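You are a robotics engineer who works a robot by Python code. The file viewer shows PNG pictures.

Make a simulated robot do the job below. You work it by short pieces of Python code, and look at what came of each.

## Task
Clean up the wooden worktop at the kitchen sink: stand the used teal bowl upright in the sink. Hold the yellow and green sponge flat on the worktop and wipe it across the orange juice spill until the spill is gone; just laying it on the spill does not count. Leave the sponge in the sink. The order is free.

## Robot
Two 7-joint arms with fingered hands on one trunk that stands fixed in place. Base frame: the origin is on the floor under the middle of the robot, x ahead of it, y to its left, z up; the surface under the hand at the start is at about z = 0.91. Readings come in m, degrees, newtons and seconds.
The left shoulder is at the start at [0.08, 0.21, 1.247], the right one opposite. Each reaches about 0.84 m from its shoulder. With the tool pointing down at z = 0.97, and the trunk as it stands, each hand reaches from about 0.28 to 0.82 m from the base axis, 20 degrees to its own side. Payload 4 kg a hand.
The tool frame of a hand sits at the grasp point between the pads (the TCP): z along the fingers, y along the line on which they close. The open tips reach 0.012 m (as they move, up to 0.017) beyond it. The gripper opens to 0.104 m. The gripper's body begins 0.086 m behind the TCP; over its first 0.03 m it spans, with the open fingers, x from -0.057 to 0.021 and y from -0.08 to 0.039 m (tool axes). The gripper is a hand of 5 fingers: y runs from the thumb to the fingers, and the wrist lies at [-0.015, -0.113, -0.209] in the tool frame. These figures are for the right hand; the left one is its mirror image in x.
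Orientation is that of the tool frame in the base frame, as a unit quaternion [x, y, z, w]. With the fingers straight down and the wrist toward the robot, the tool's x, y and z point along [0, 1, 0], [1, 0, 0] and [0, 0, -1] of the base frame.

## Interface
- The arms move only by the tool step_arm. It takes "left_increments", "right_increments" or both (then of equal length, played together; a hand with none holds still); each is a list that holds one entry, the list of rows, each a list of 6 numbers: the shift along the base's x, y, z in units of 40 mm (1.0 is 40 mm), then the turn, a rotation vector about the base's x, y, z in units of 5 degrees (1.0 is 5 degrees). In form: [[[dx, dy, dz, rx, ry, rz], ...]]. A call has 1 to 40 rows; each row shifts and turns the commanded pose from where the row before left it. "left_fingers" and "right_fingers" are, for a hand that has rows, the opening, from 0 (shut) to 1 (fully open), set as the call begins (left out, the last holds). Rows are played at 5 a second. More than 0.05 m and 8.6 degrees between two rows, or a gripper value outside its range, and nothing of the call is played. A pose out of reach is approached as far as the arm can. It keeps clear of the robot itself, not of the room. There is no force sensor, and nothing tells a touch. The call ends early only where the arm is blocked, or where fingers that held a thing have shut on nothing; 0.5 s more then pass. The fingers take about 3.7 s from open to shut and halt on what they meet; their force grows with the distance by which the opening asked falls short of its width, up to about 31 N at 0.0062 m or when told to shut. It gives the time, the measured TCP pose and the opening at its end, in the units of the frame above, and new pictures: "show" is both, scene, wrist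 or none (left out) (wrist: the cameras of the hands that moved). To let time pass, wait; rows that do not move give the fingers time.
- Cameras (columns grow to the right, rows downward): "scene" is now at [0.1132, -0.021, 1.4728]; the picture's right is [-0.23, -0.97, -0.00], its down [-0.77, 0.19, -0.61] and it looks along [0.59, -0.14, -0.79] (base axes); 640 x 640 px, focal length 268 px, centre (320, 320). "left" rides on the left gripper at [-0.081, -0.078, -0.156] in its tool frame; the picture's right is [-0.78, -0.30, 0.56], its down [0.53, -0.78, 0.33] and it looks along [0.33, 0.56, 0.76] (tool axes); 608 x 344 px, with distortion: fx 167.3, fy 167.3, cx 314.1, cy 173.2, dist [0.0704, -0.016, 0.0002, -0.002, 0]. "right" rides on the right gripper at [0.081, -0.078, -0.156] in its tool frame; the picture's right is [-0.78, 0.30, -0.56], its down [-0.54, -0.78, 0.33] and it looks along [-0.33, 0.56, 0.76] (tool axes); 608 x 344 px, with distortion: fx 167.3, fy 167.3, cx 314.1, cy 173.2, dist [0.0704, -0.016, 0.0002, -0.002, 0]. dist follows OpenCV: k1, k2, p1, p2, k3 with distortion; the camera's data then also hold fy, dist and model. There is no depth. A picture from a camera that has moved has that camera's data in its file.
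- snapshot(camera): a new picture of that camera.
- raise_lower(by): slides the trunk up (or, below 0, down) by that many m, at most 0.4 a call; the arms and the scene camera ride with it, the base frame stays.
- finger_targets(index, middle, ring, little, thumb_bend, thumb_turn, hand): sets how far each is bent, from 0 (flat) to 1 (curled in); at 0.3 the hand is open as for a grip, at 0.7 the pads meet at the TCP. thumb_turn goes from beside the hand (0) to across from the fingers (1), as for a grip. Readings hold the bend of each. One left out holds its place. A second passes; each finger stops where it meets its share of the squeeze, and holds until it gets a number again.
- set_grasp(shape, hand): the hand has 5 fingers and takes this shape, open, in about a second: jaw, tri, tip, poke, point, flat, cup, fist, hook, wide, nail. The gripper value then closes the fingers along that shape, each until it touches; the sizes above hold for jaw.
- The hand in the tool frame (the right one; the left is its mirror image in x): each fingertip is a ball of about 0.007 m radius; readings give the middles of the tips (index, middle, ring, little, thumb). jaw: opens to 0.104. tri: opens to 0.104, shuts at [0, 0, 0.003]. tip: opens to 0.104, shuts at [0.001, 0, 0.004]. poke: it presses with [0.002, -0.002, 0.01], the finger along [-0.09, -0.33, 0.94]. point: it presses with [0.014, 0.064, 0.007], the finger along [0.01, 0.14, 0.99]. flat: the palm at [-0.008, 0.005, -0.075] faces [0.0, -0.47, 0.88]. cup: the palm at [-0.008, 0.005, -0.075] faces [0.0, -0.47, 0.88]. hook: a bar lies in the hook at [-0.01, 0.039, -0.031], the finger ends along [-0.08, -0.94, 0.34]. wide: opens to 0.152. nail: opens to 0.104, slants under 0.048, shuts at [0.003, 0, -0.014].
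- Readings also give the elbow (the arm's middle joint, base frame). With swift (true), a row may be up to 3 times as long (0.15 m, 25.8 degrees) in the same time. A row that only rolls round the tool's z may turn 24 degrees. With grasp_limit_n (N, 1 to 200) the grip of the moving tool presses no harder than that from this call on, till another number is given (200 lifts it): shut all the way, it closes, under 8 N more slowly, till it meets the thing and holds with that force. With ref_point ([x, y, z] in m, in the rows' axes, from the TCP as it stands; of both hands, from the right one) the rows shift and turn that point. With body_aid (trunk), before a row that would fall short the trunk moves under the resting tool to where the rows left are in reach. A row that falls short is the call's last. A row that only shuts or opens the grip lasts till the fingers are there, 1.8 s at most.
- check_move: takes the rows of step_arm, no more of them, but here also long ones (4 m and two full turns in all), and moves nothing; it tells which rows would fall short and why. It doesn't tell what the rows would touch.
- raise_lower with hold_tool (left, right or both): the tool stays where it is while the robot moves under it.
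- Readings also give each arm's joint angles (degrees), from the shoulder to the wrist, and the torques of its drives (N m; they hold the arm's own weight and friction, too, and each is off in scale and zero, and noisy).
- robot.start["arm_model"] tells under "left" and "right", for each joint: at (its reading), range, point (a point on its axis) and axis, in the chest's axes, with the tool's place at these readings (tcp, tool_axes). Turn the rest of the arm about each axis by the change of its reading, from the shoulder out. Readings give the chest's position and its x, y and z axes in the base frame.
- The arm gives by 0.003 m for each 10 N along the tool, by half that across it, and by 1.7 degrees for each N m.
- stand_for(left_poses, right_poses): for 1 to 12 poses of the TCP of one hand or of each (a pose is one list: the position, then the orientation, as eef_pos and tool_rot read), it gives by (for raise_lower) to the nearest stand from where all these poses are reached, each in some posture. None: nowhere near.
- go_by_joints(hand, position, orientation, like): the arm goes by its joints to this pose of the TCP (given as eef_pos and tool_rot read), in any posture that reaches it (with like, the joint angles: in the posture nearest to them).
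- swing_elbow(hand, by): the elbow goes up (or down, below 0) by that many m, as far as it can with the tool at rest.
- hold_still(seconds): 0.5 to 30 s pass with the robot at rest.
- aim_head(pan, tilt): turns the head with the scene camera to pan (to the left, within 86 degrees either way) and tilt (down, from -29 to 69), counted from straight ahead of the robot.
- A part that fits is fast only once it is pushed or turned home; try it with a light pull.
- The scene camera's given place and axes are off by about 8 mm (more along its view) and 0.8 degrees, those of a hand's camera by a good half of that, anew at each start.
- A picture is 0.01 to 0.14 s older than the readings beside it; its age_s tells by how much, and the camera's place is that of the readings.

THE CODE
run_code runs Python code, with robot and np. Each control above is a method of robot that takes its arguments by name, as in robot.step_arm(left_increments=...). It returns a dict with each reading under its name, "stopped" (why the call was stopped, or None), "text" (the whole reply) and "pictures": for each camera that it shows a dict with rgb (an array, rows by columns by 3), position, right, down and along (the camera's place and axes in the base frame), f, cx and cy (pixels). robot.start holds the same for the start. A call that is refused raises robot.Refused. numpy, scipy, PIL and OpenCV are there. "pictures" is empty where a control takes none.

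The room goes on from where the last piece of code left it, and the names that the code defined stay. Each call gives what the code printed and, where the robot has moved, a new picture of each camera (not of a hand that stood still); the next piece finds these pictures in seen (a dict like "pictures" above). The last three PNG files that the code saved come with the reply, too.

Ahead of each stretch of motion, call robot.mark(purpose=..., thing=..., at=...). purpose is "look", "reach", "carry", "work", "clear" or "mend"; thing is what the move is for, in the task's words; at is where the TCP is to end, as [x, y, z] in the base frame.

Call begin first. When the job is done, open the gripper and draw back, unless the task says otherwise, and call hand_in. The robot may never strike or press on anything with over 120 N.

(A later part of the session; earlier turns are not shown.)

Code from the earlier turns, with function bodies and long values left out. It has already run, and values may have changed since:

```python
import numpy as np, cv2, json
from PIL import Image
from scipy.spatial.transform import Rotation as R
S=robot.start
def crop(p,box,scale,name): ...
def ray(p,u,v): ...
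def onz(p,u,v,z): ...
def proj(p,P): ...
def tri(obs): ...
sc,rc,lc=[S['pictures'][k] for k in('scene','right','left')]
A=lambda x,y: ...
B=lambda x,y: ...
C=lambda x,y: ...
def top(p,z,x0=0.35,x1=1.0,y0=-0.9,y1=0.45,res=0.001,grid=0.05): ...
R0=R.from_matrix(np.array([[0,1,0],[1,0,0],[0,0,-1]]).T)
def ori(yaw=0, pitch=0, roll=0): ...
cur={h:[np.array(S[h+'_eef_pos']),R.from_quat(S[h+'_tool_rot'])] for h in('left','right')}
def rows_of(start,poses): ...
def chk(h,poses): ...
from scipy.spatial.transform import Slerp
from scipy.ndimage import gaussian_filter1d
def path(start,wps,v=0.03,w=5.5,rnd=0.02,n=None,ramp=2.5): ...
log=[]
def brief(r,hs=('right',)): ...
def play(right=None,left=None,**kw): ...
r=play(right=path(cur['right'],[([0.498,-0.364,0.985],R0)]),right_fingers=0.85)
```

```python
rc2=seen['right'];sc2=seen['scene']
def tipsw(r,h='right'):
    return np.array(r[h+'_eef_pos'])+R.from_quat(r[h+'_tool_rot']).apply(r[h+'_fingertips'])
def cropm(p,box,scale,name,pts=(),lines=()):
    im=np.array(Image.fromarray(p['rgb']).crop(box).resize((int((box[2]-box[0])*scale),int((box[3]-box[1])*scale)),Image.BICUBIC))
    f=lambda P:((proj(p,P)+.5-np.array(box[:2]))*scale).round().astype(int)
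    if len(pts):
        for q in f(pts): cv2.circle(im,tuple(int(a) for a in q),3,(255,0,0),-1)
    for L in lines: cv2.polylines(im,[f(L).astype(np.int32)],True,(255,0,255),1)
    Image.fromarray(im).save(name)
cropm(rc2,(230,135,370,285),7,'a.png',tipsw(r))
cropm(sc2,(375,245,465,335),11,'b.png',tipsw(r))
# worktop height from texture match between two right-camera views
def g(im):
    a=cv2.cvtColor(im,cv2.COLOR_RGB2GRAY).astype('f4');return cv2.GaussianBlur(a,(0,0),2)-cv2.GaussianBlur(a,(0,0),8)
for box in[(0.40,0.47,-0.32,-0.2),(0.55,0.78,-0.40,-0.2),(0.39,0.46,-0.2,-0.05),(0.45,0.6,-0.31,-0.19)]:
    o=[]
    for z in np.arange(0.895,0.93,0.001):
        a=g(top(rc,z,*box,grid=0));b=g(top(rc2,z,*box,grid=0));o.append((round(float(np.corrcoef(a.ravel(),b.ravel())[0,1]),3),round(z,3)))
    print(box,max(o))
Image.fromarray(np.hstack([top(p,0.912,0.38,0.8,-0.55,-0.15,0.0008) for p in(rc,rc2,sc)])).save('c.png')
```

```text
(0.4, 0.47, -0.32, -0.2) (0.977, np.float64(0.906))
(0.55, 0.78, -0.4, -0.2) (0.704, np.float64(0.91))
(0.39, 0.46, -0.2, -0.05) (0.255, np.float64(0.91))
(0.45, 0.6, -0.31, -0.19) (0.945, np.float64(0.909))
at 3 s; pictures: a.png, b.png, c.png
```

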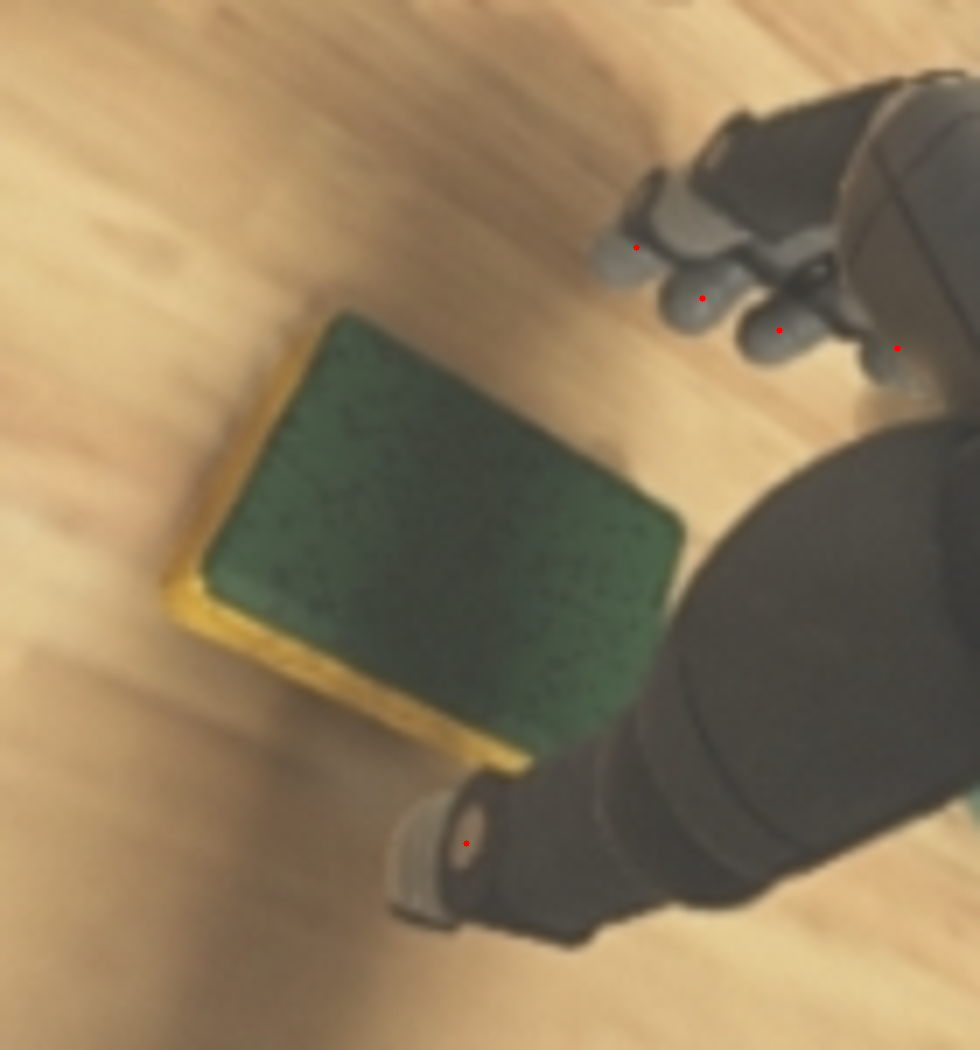

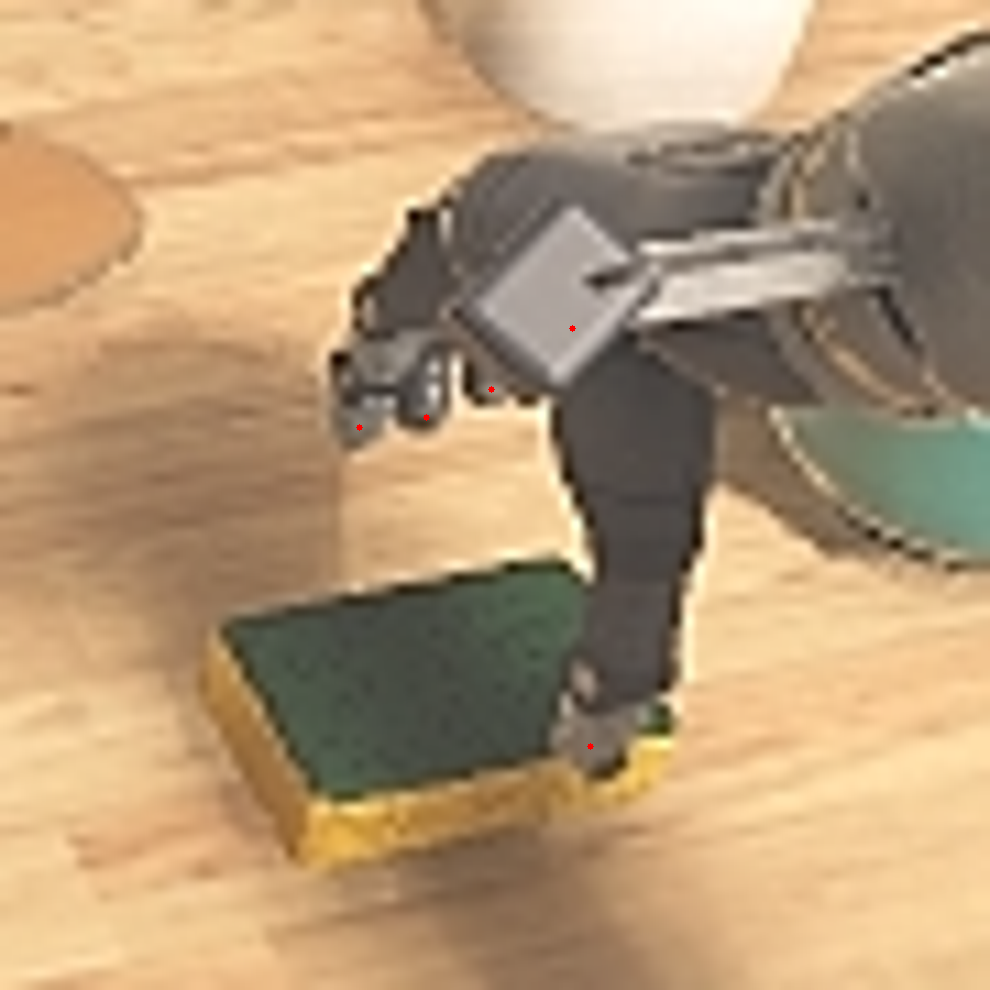

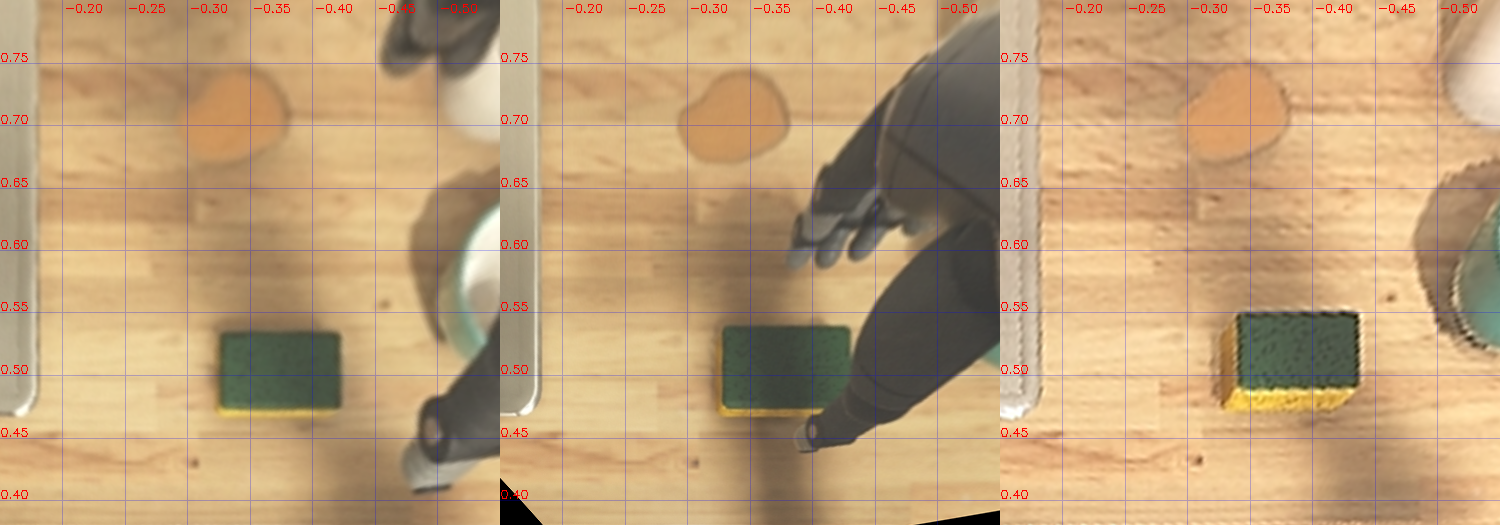

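```python
cur['right'][0]=np.array(r['right_eef_pos'])
r=play(right=path(cur['right'],[([0.498,-0.363,0.930],R0)],v=0.018,ramp=1.5),right_fingers=0.76)
r=play(right=[tuple(cur['right'])],right_fingers=0.0,grasp_limit_n=18,show='both')
cropm(r['pictures']['right'],(230,135,370,285),7,'a.png',tipsw(r))
cropm(r['pictures']['scene'],(375,255,465,345),11,'b.png',tipsw(r))
```

```text
t 4.7 stopped None chest [0.0039, -0.0016, 1.2475]
  right eef_pos [0.4985, -0.3629, 0.9313]
  right tool_rot [0.707, 0.707, 0.0, -0.001]
  right finger_gap 0.0784
  right bend [0.4, 0.4, 0.39, 0.4, 0.4, 0.99]
  right fingertips [[0.0062, 0.0462, 0.0037], [-0.0107, 0.0462, 0.0042], [-0.0266, 0.0485, -0.0003], [-0.0427, 0.048, -0.0146], [-0.0014, -0.0473, 0.0025]]
  right joint angles [77.8, 45.1, -71.9, 98.7, 41.9, -72.1, 5.5]
  right joint torques [-0.48, 8.52, 4.29, 4.57, 0.0, 0.95, 0.04]
  right elbow [0.1048, -0.4172, 1.0313]
  cmd [ 0.498 -0.363  0.93 ] rot err [0.081 0.081 0.   ]
t 8.6 stopped None chest [0.0031, -0.0016, 1.2469]
  right eef_pos [0.499, -0.3614, 0.9319]
  right tool_rot [0.707, 0.707, 0.0, -0.002]
  right finger_gap 0.0071
  right bend [0.71, 0.72, 0.71, 0.72, 0.55, 0.99]
  right fingertips [[0.0056, -0.0014, 0.0024], [-0.0107, -0.0006, 0.0039], [-0.0274, 0.0021, 0.0006], [-0.0422, 0.0023, -0.0118], [0.0029, -0.0331, 0.0028]]
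  right joint angles [77.6, 45.2, -71.8, 98.7, 42.0, -72.2, 5.6]
  right joint torques [-0.68, 8.53, 4.4, 3.31, 0.1, 0.8, 0.02]
  right elbow [0.1028, -0.4187, 1.0322]
  cmd [ 0.498 -0.363  0.93 ] rot err [0.1621 0.1621 0.    ]
at 9 s; pictures: scene, right, a.png, b.png
```

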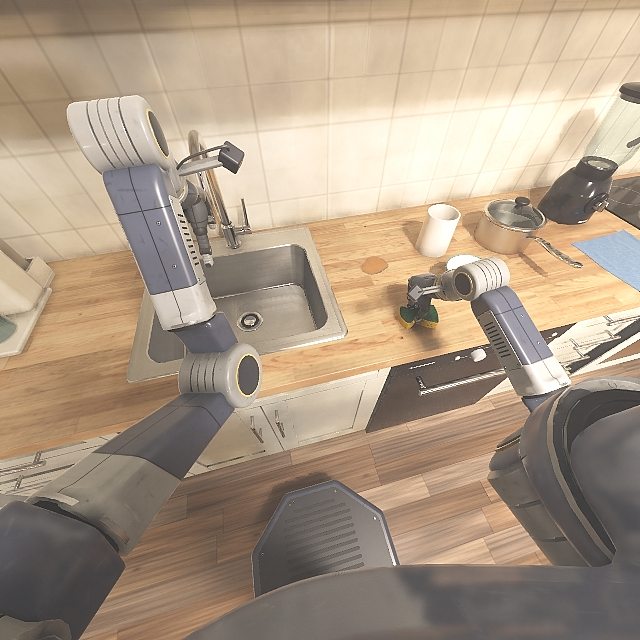

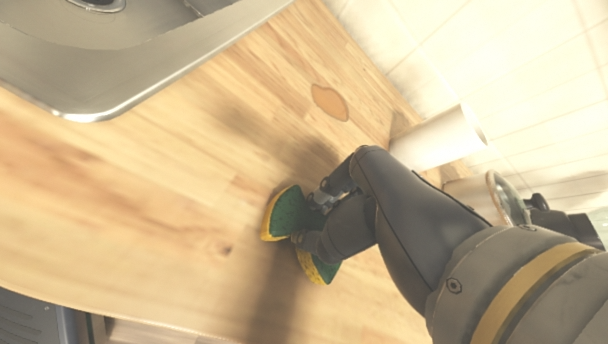

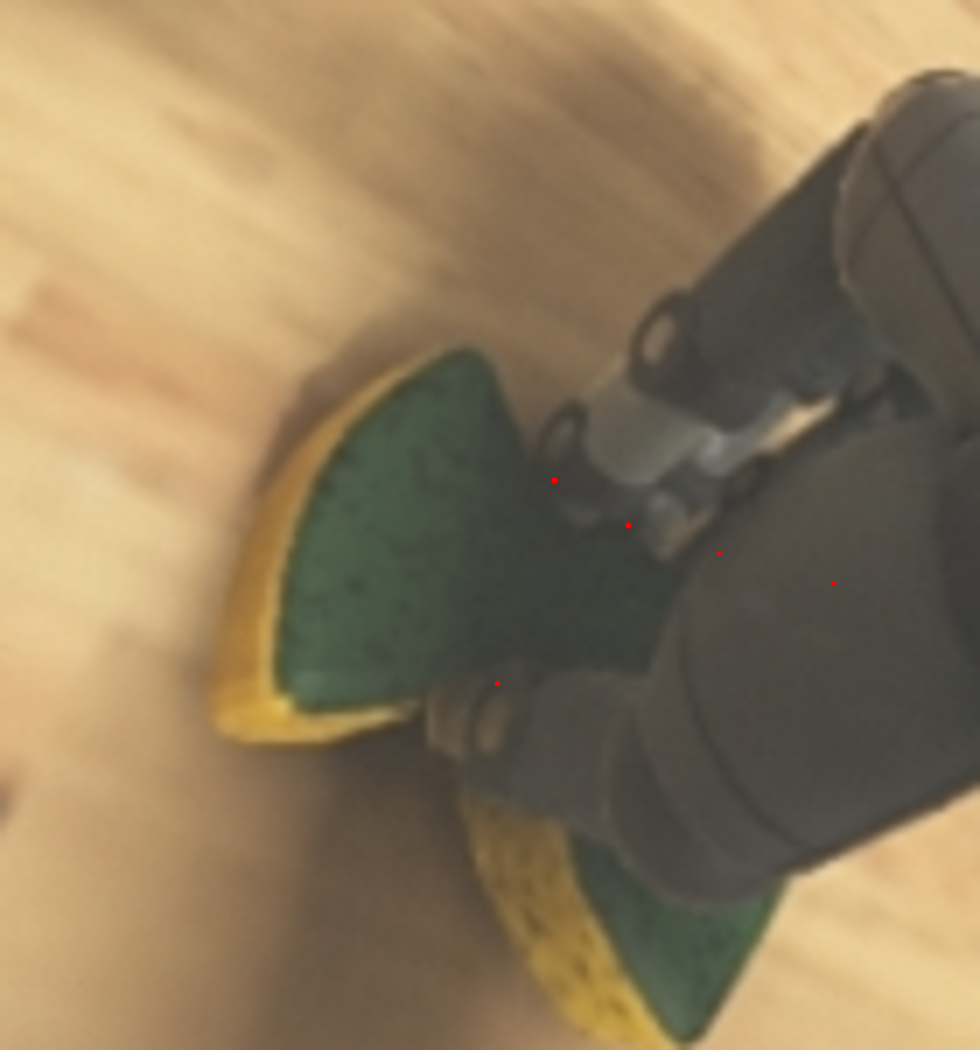

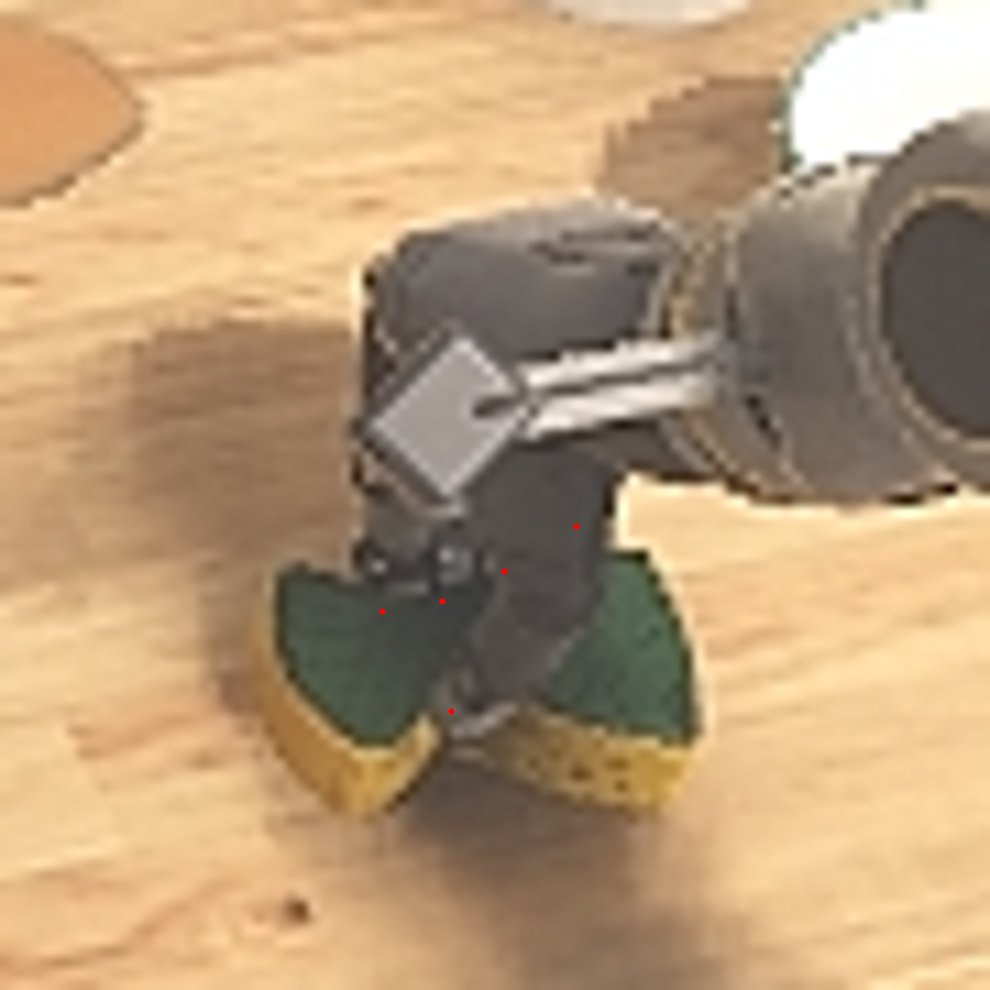

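```python
robot.mark(purpose='mend',thing='yellow and green sponge',at=[0.498,-0.363,0.930])
r=play(right=[tuple(cur['right'])],right_fingers=0.38,show='both')
cropm(r['pictures']['right'],(230,135,370,285),7,'a.png',tipsw(r))
cropm(r['pictures']['scene'],(375,255,465,345),11,'b.png',tipsw(r))
```

```text
t 9.9 stopped None chest [0.0036, -0.0018, 1.2468]
  right eef_pos [0.4984, -0.361, 0.9301]
  right tool_rot [0.707, 0.707, 0.0, -0.001]
  right finger_gap 0.0437
  right bend [0.51, 0.51, 0.52, 0.54, 0.57, 1.0]
  right fingertips [[0.0047, 0.0322, 0.0025], [-0.0101, 0.0317, 0.0034], [-0.0265, 0.0309, -0.0001], [-0.0423, 0.03, -0.0123], [0.0008, -0.0222, 0.0018]]
  right joint angles [77.7, 45.1, -71.9, 98.7, 41.8, -72.1, 5.6]
  right joint torques [-0.13, 8.49, 4.47, 4.4, 0.06, 0.92, 0.06]
  right elbow [0.1058, -0.4179, 1.0313]
  cmd [ 0.498 -0.363  0.93 ] rot err [0.081 0.081 0.   ]
at 11 s; pictures: scene, right, a.png, b.png
```

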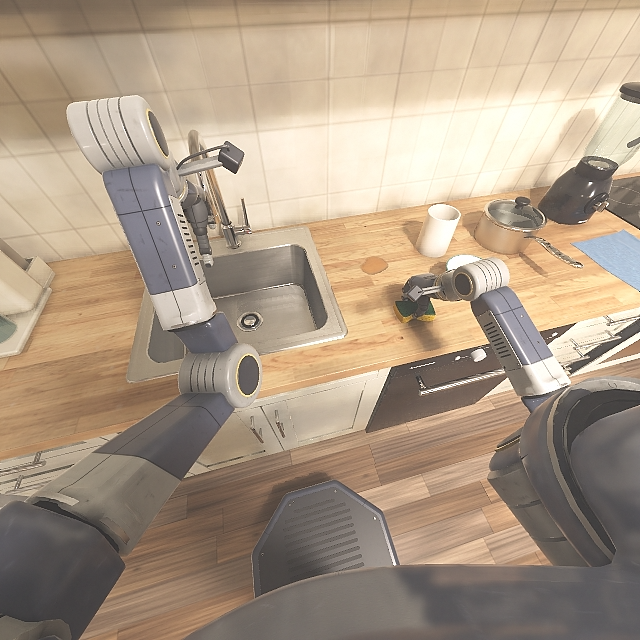

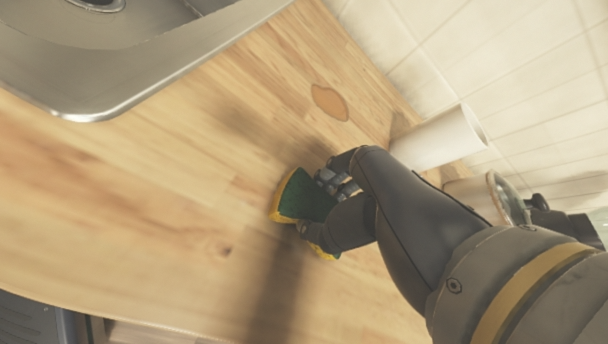

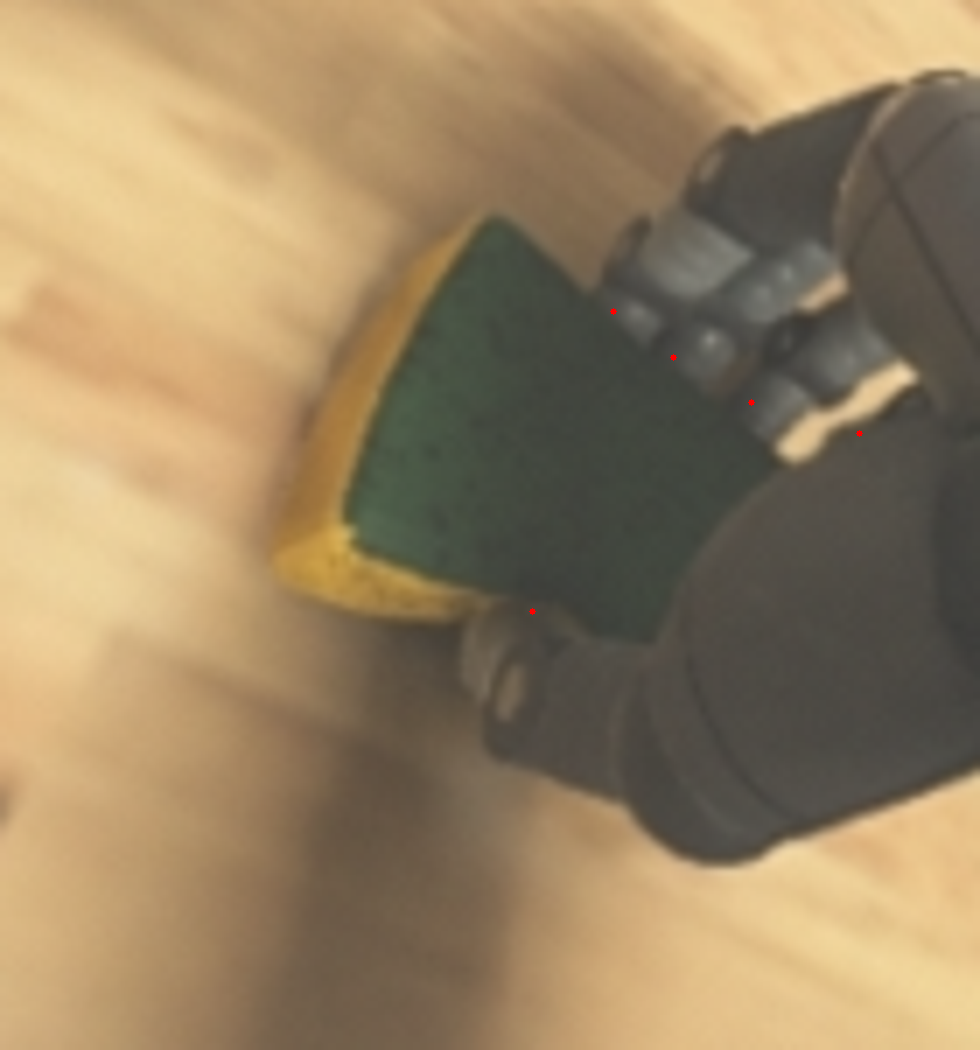

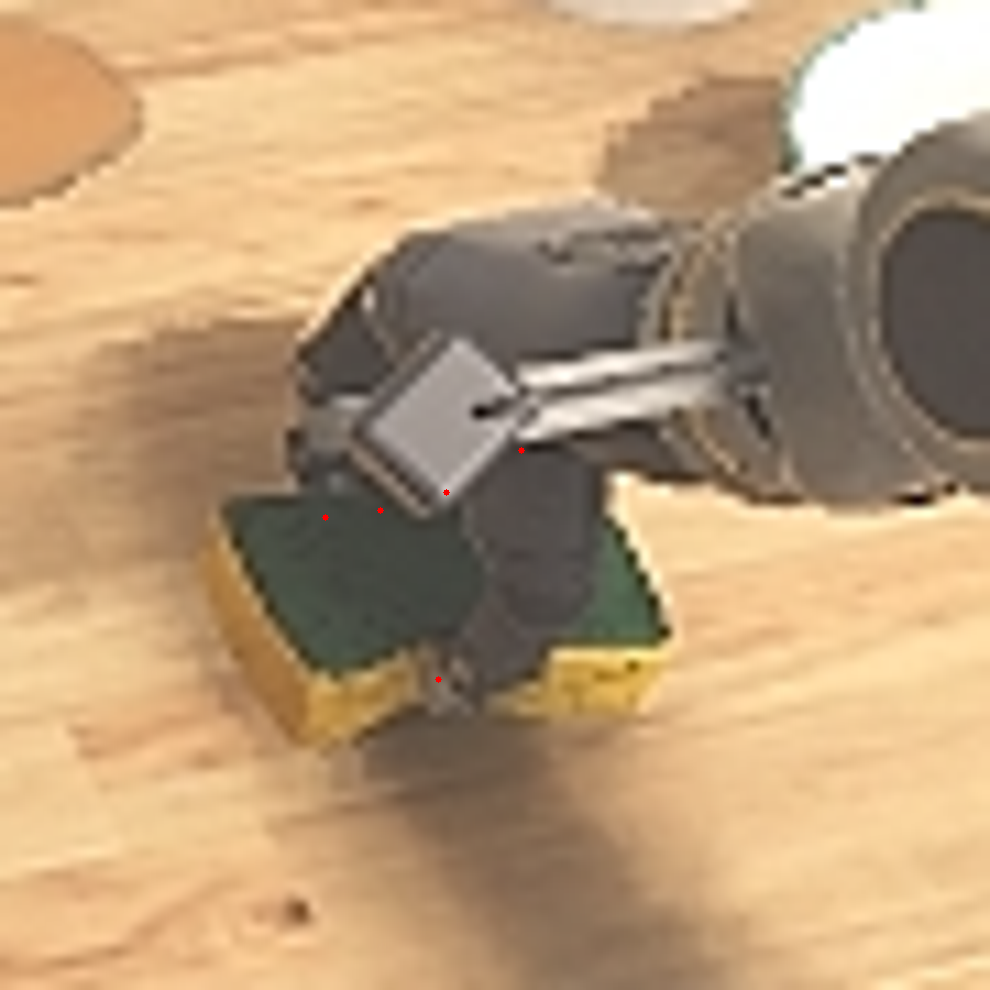

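```python
robot.mark(purpose='carry',thing='yellow and green sponge',at=[0.625,-0.322,0.927])
r=play(right=path(cur['right'],[([0.505,-0.361,0.955],R0),([0.605,-0.326,0.955],R0),([0.625,-0.322,0.927],R0,0.015)],v=0.025,rnd=0.012,ramp=2),show='both')
cropm(r['pictures']['right'],(230,115,370,285),6,'a.png',tipsw(r))
```

```text
t 13.2 stopped None chest [0.003, -0.0027, 1.2475]
  right eef_pos [0.6253, -0.3217, 0.9298]
  right tool_rot [0.707, 0.708, 0.0, -0.002]
  right finger_gap 0.0362
  right bend [0.52, 0.54, 0.57, 0.59, 0.58, 1.0]
  right fingertips [[0.0052, 0.0289, 0.005], [-0.0116, 0.0278, 0.0043], [-0.028, 0.0232, 0.0], [-0.0415, 0.0238, -0.0118], [0.0013, -0.027, 0.0034]]
  right joint angles [49.4, 56.5, -64.0, 72.3, 42.3, -64.0, 12.1]
  right joint torques [-0.61, 12.03, 4.69, 3.56, -0.07, 0.95, 0.05]
  right elbow [0.226, -0.4074, 1.0739]
  cmd [ 0.625 -0.322  0.927] rot err [0.162 0.162 0.081]
at 13 s; pictures: scene, right, a.png
```

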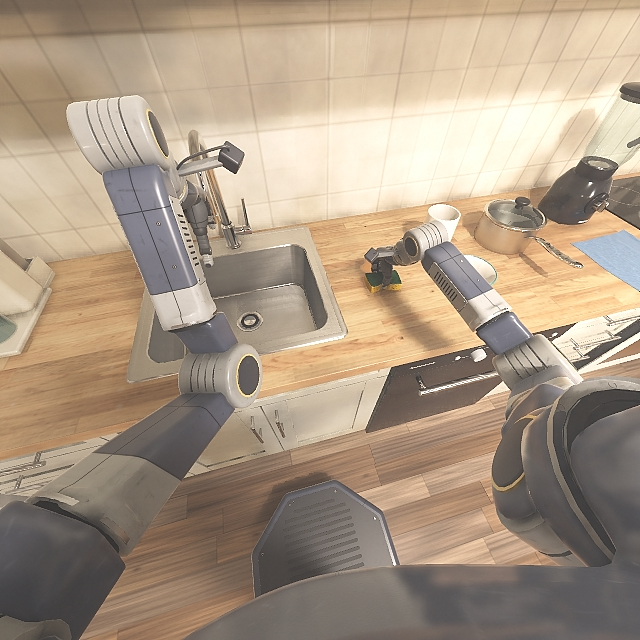

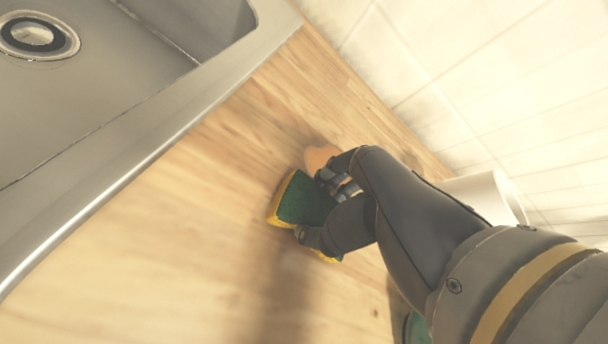

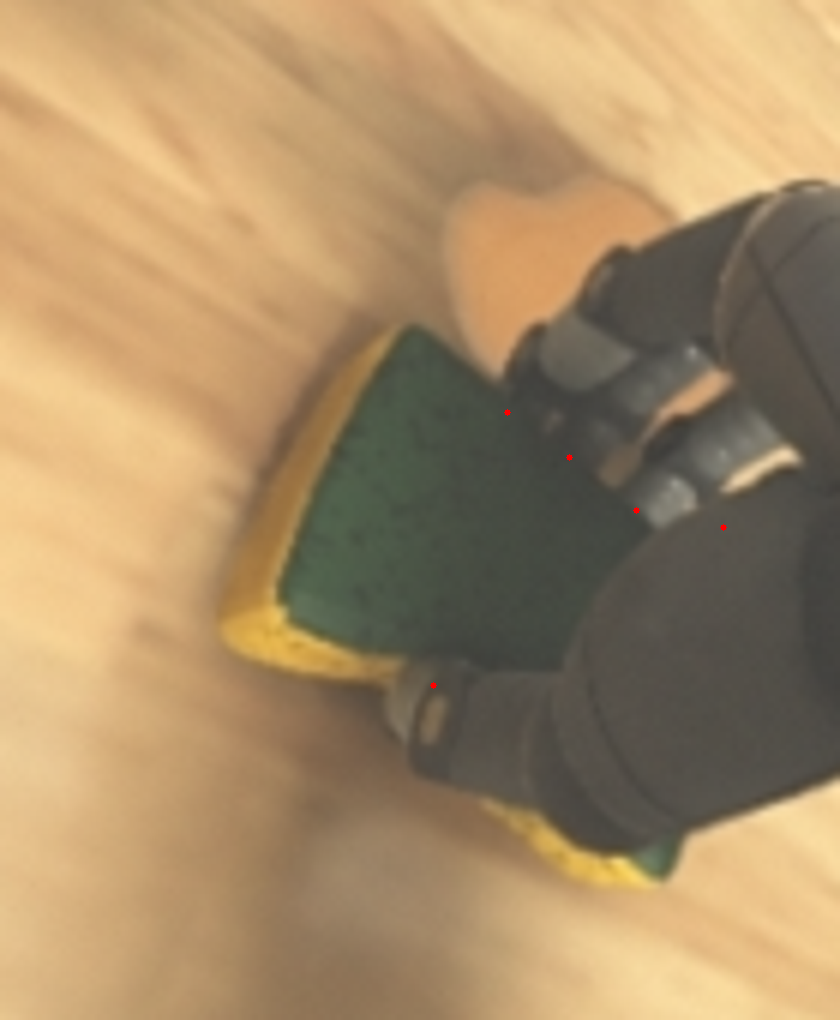

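```python
robot.mark(purpose='work',thing='orange juice spill',at=[0.635,-0.345,0.927])
ps=path(cur['right'],[([0.755,-0.322,0.927],R0),([0.752,-0.345,0.927],R0),([0.635,-0.345,0.927],R0)],v=0.018,rnd=0.005,ramp=2)
r=play(right=ps,show='both')
cropm(r['pictures']['right'],(230,115,370,285),6,'a.png',tipsw(r))
l=robot.snapshot(camera='left')['pictures']['left']
cropm(l,(448,0,608,160),6,'b.png')
```

```text
t 17.1 stopped None chest [0.0043, -0.0011, 1.2464]
  right eef_pos [0.6353, -0.3432, 0.9289]
  right tool_rot [0.707, 0.707, 0.003, 0.003]
  right finger_gap 0.037
  right bend [0.52, 0.54, 0.57, 0.59, 0.58, 1.0]
  right fingertips [[0.0052, 0.0289, 0.005], [-0.0116, 0.0278, 0.0043], [-0.028, 0.0232, 0.0], [-0.0415, 0.0238, -0.0118], [0.0013, -0.027, 0.0034]]
  right joint angles [49.6, 57.9, -63.6, 68.3, 44.8, -61.7, 8.6]
  right joint torques [0.15, 11.93, 3.85, 3.47, 0.08, 0.25, 0.01]
  right elbow [0.228, -0.4108, 1.0803]
  cmd [ 0.635 -0.345  0.927] rot err [ 0.     -0.4862  0.    ]
at 17 s; pictures: scene, right, a.png, b.png
```

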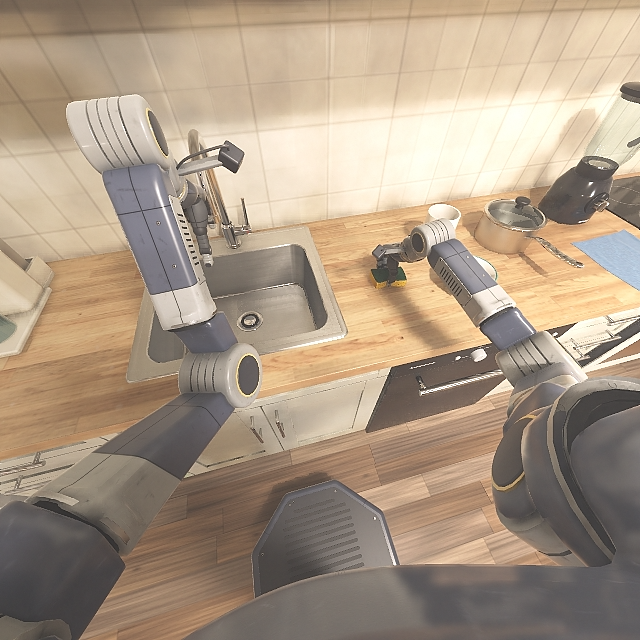

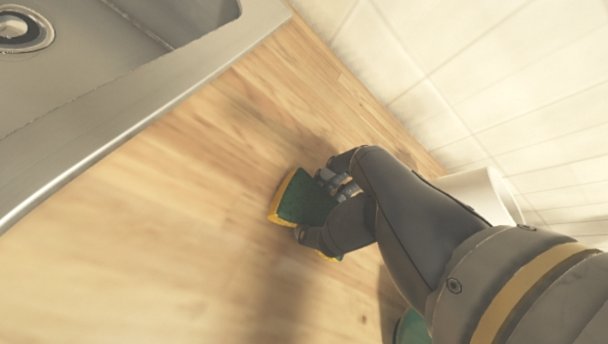

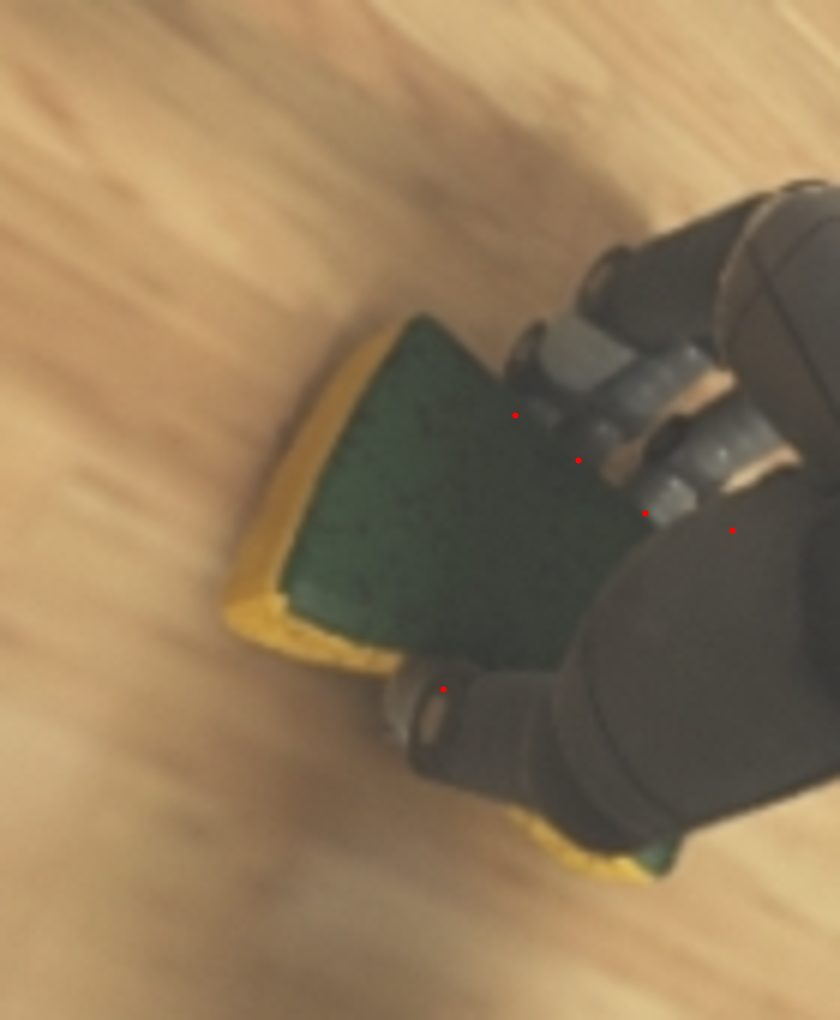

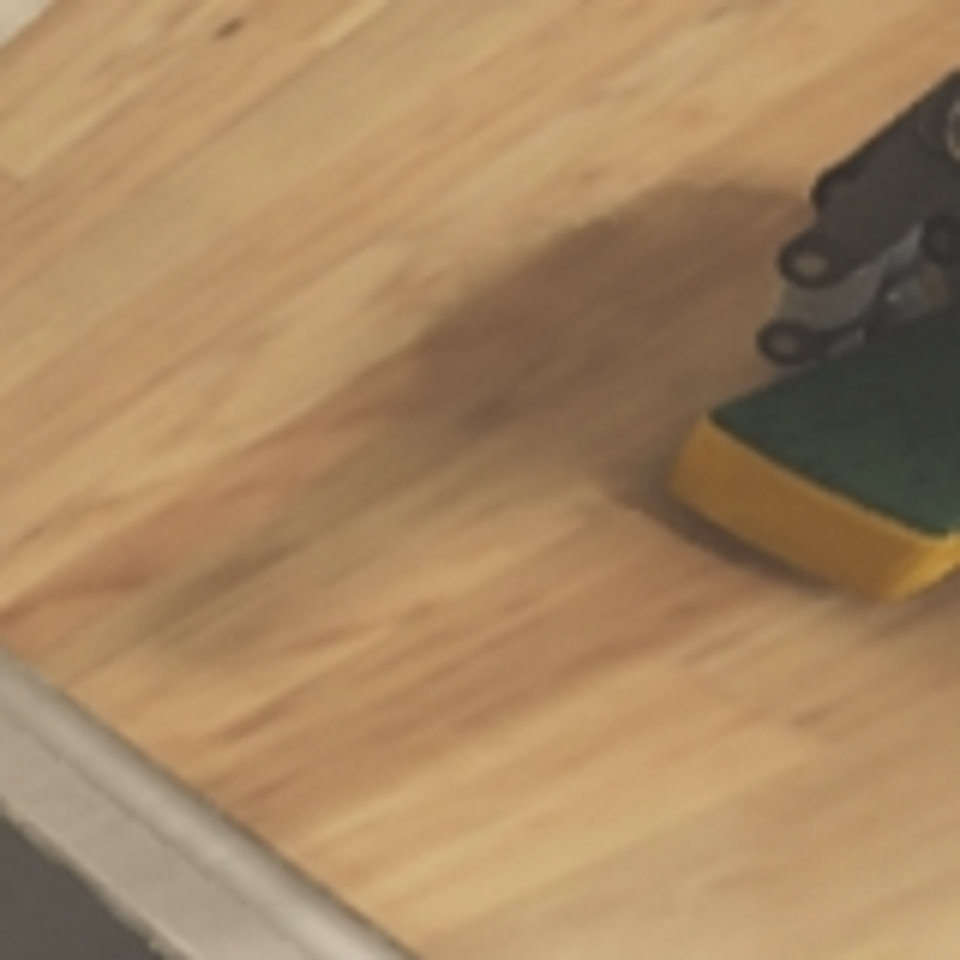

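```python
rc3=log[2]['pictures']['right'];rc4=log[4]['pictures']['right'];rc5=log[5]['pictures']['right']
Image.fromarray(np.hstack([top(p,0.91,0.58,0.85,-0.45,-0.22,0.0005) for p in(lc,l,rc5)])).save('a.png')
print(tri([(rc,144.5,94.7),(rc2,98,18),(rc4,33,34),(rc5,11,27)]))
ims=[]
for z in(0.725,0.735,0.745):
    ims.append(np.hstack([top(p,z,0.65,0.80,0.01,0.16,0.0006) for p in(rc,rc2,rc4,rc5,lc,sc)]))
Image.fromarray(np.vstack(ims)).save('b.png')
L=lambda x,y:(lc,200+x/3-.5,y/3-.5)
def ony(p,u,v,y):
    o,d=ray(p,u,v);return o+d*(y-o[1])/d[1]
for q in[(300,403),(170,280),(100,190),(80,110),(150,160),(330,345),(370,395)]: print(q,ony(*L(*q),0.093))
print(ony(*B(335,85),0.088))
cropm(seen['scene'],(160,110,280,260),7,'c.png')
```

```text
(array([0.7323, 0.099 , 0.7261]), [0.0022, 0.0034, 0.0011, 0.0028])
(300, 403) [0.7515 0.093  1.1169]
(170, 280) [0.7688 0.093  1.2132]
(100, 190) [0.8019 0.093  1.2479]
(80, 110) [0.8879 0.093  1.2547]
(150, 160) [0.9303 0.093  1.2058]
(330, 345) [0.9417 0.093  0.9913]
(370, 395) [0.9115 0.093  0.9306]
[0.8405 0.088  1.2638]
at 17 s; pictures: a.png, b.png, c.png
```

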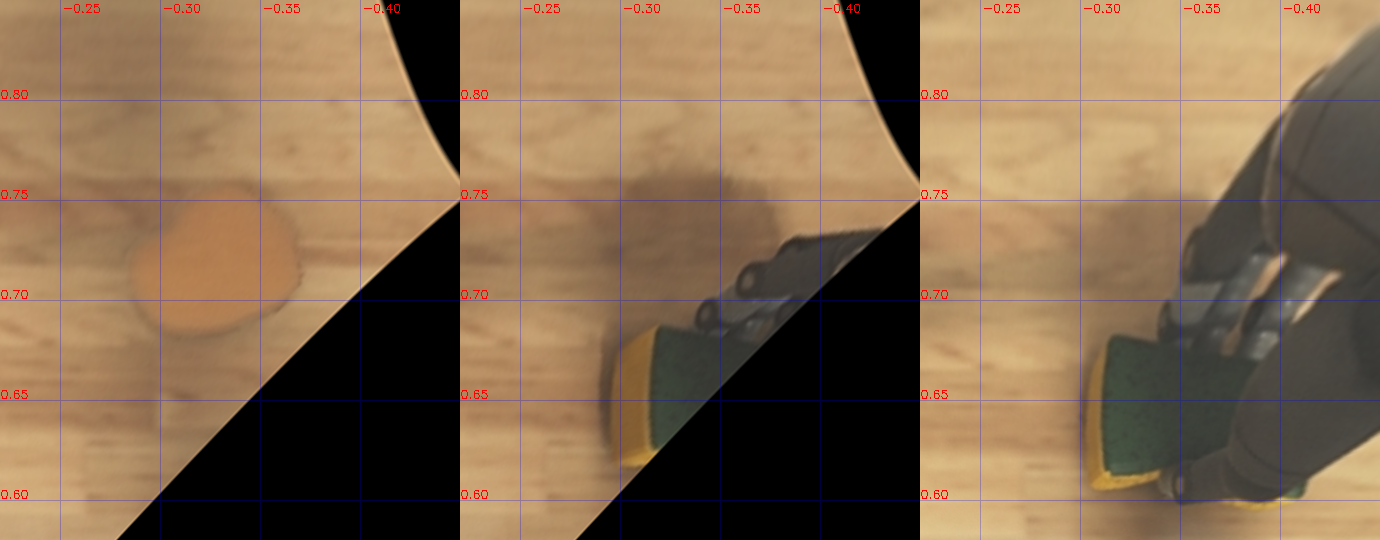

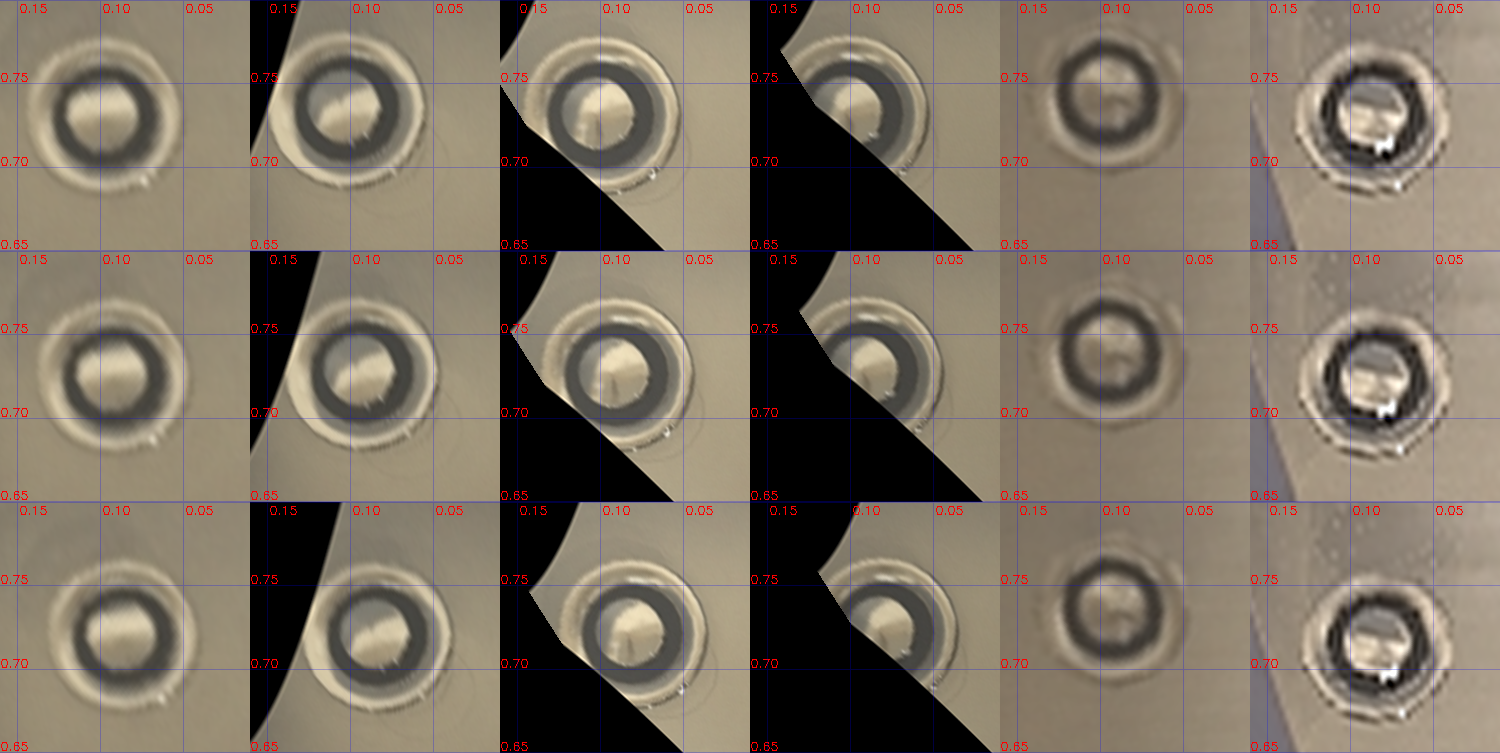

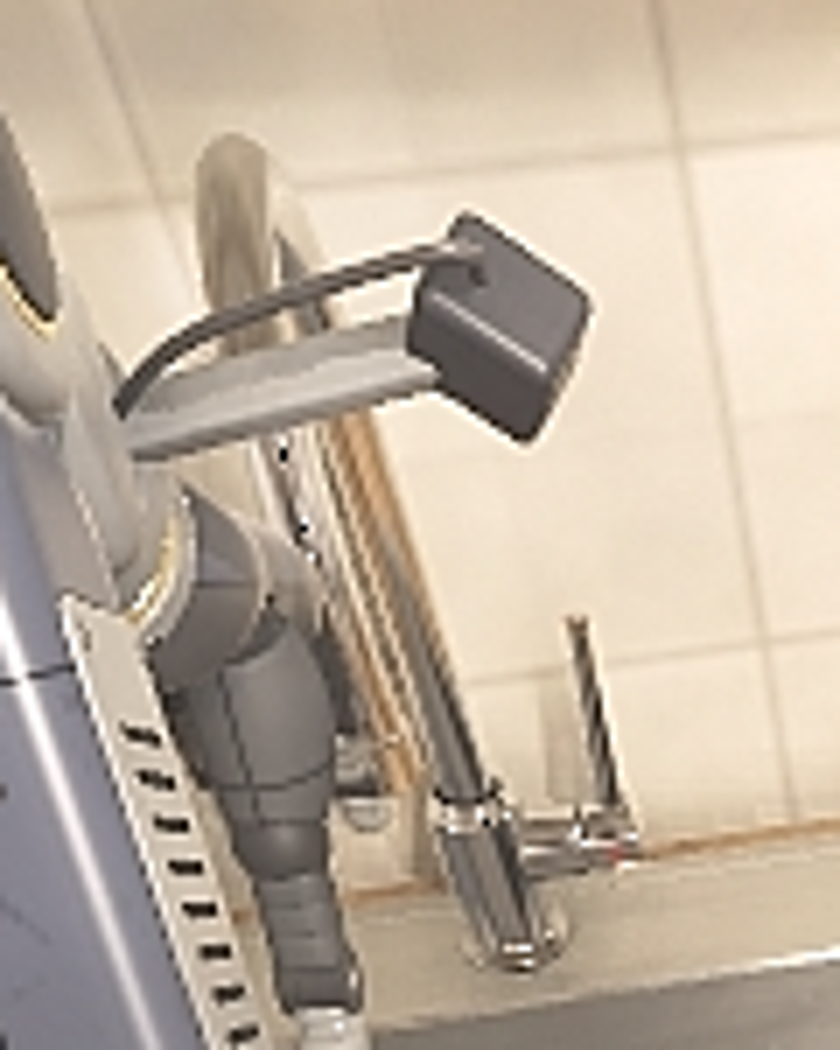

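```python
Rs=ori(10,7)
pr=path(cur['right'],[([0.635,-0.338,0.985],R0,0.022),([0.638,-0.08,0.985],ori(6,4)),([0.638,0.06,0.955],Rs),([0.638,0.10,0.87],Rs)],v=0.035,rnd=0.02)
pl=path(cur['left'],[([0.585,0.34,1.165],cur['left'][1])],v=0.035)
pl=pl+[pl[-1]]*(len(pr)-len(pl))
for a,b in zip(pr,pl):print(a[0],b[0])
print(robot.check_move(right_increments=[rows_of(cur['right'],pr)],left_increments=[rows_of(cur['left'],pl)])['text'])
print(robot.stand_for(right_poses=[[0.638,0.10,0.75]+list(Rs.as_quat()),[0.69,-0.04,0.77]+list(ori(10).as_quat()),[0.56,-0.555,0.95]+list(ori(-20).as_quat())])['text'])
for v in([-0.015,-0.113,-0.209],[0.081,-0.078,-0.156]):print(np.array([0.638,0.10,0.752])+Rs.apply(v))
```

```text
[ 0.635  -0.3445  0.9313] [0.5859 0.0919 1.1651]
[ 0.635  -0.343   0.9439] [0.5858 0.1123 1.1651]
[ 0.635  -0.3402  0.9637] [0.5857 0.1447 1.1651]
[ 0.6351 -0.3307  0.98  ] [0.5856 0.1787 1.1651]
[ 0.6354 -0.3042  0.9848] [0.5854 0.2127 1.165 ]
[ 0.6358 -0.271   0.985 ] [0.5853 0.2467 1.165 ]
[ 0.6362 -0.2374  0.985 ] [0.5852 0.2807 1.165 ]
[ 0.6366 -0.2038  0.985 ] [0.5851 0.3129 1.165 ]
[ 0.637  -0.1702  0.985 ] [0.585  0.3333 1.165 ]
[ 0.6373 -0.1366  0.985 ] [0.585 0.34  1.165]
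[ 0.6377 -0.103   0.9847] [0.585 0.34  1.165]
[ 0.638  -0.0697  0.982 ] [0.585 0.34  1.165]
[ 0.638  -0.0368  0.9757] [0.585 0.34  1.165]
[ 0.638  -0.0039  0.9687] [0.585 0.34  1.165]
[0.638  0.0287 0.9613] [0.585 0.34  1.165]
[0.638  0.0569 0.9484] [0.585 0.34  1.165]
[0.638  0.0749 0.9227] [0.585 0.34  1.165]
[0.638  0.0887 0.8941] [0.585 0.34  1.165]
[0.638  0.0972 0.876 ] [0.585 0.34  1.165]
[0.638 0.1   0.87 ] [0.585 0.34  1.165]
every row is in reach
left fingertips at the last pose, as now bent (base frame): [[0.642, 0.336, 1.163], [0.643, 0.353, 1.162], [0.644, 0.37, 1.166], [0.641, 0.385, 1.185], [0.525, 0.342, 1.164]]
right fingertips at the last pose, as now bent (base frame): [[0.666, 0.11, 0.862], [0.668, 0.095, 0.863], [0.667, 0.077, 0.868], [0.671, 0.064, 0.88], [0.612, 0.097, 0.87]]
by: None
[0.5552 0.0702 0.9732]
[0.5664 0.1696 0.9163]
at 17 s; pictures: scene
```

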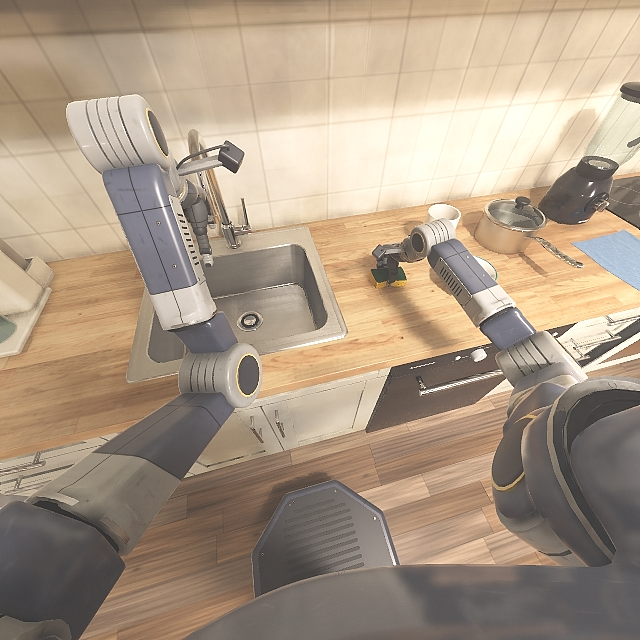

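```python
for p,q in[([0.638,0.10,0.75],Rs),([0.625,0.085,0.75],ori(5,6)),([0.62,0.075,0.75],ori(5,6)),([0.63,0.08,0.75],ori(10,0)),([0.69,-0.04,0.77],ori(10)),([0.67,-0.04,0.77],ori(10)),([0.56,-0.555,0.95],ori(-20))]:
    w=np.array(p)+q.apply([-0.015,-0.113,-0.209])
    print(p,w,np.linalg.norm(w-[0.0805,-0.21,1.247]).round(3),robot.stand_for(right_poses=[p+list(q.as_quat())])['text'])
chk('right',pr+[([0.638,0.10,0.81],Rs),([0.638,0.10,0.78],Rs),([0.638,0.10,0.75],Rs)])
```

```text
[0.638, 0.1, 0.75] [0.5552 0.0702 0.9712] 0.616 by: None
[0.625, 0.085, 0.75] [0.5361 0.0622 0.9697] 0.599 by: -0.1
[0.62, 0.075, 0.75] [0.5311 0.0522 0.9697] 0.591 by: -0.1
[0.63, 0.08, 0.75] [0.5213 0.0456 0.959 ] 0.585 by: -0.1
[0.69, -0.04, 0.77] [ 0.5813 -0.0744  0.979 ] 0.584 by: -0.2
[0.67, -0.04, 0.77] [ 0.5613 -0.0744  0.979 ] 0.567 by: -0.2
[0.56, -0.555, 0.95] [ 0.4487 -0.5304  1.159 ] 0.496 by: -0.1
right hand would fall short: row 22, 23 (row 22: joint 4 at its end (1 is at the shoulder); short by 0.006 m and 0.0 degrees; the last pose is in reach with the trunk moved by -0.05 m; with body_aid the robot looks for a place from which the rows are in reach)
right fingertips at the last pose, as now bent (base frame): [[0.666, 0.11, 0.742], [0.668, 0.095, 0.743], [0.667, 0.077, 0.748], [0.671, 0.064, 0.76], [0.612, 0.097, 0.75]]
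at 17 s; pictures: scene
```

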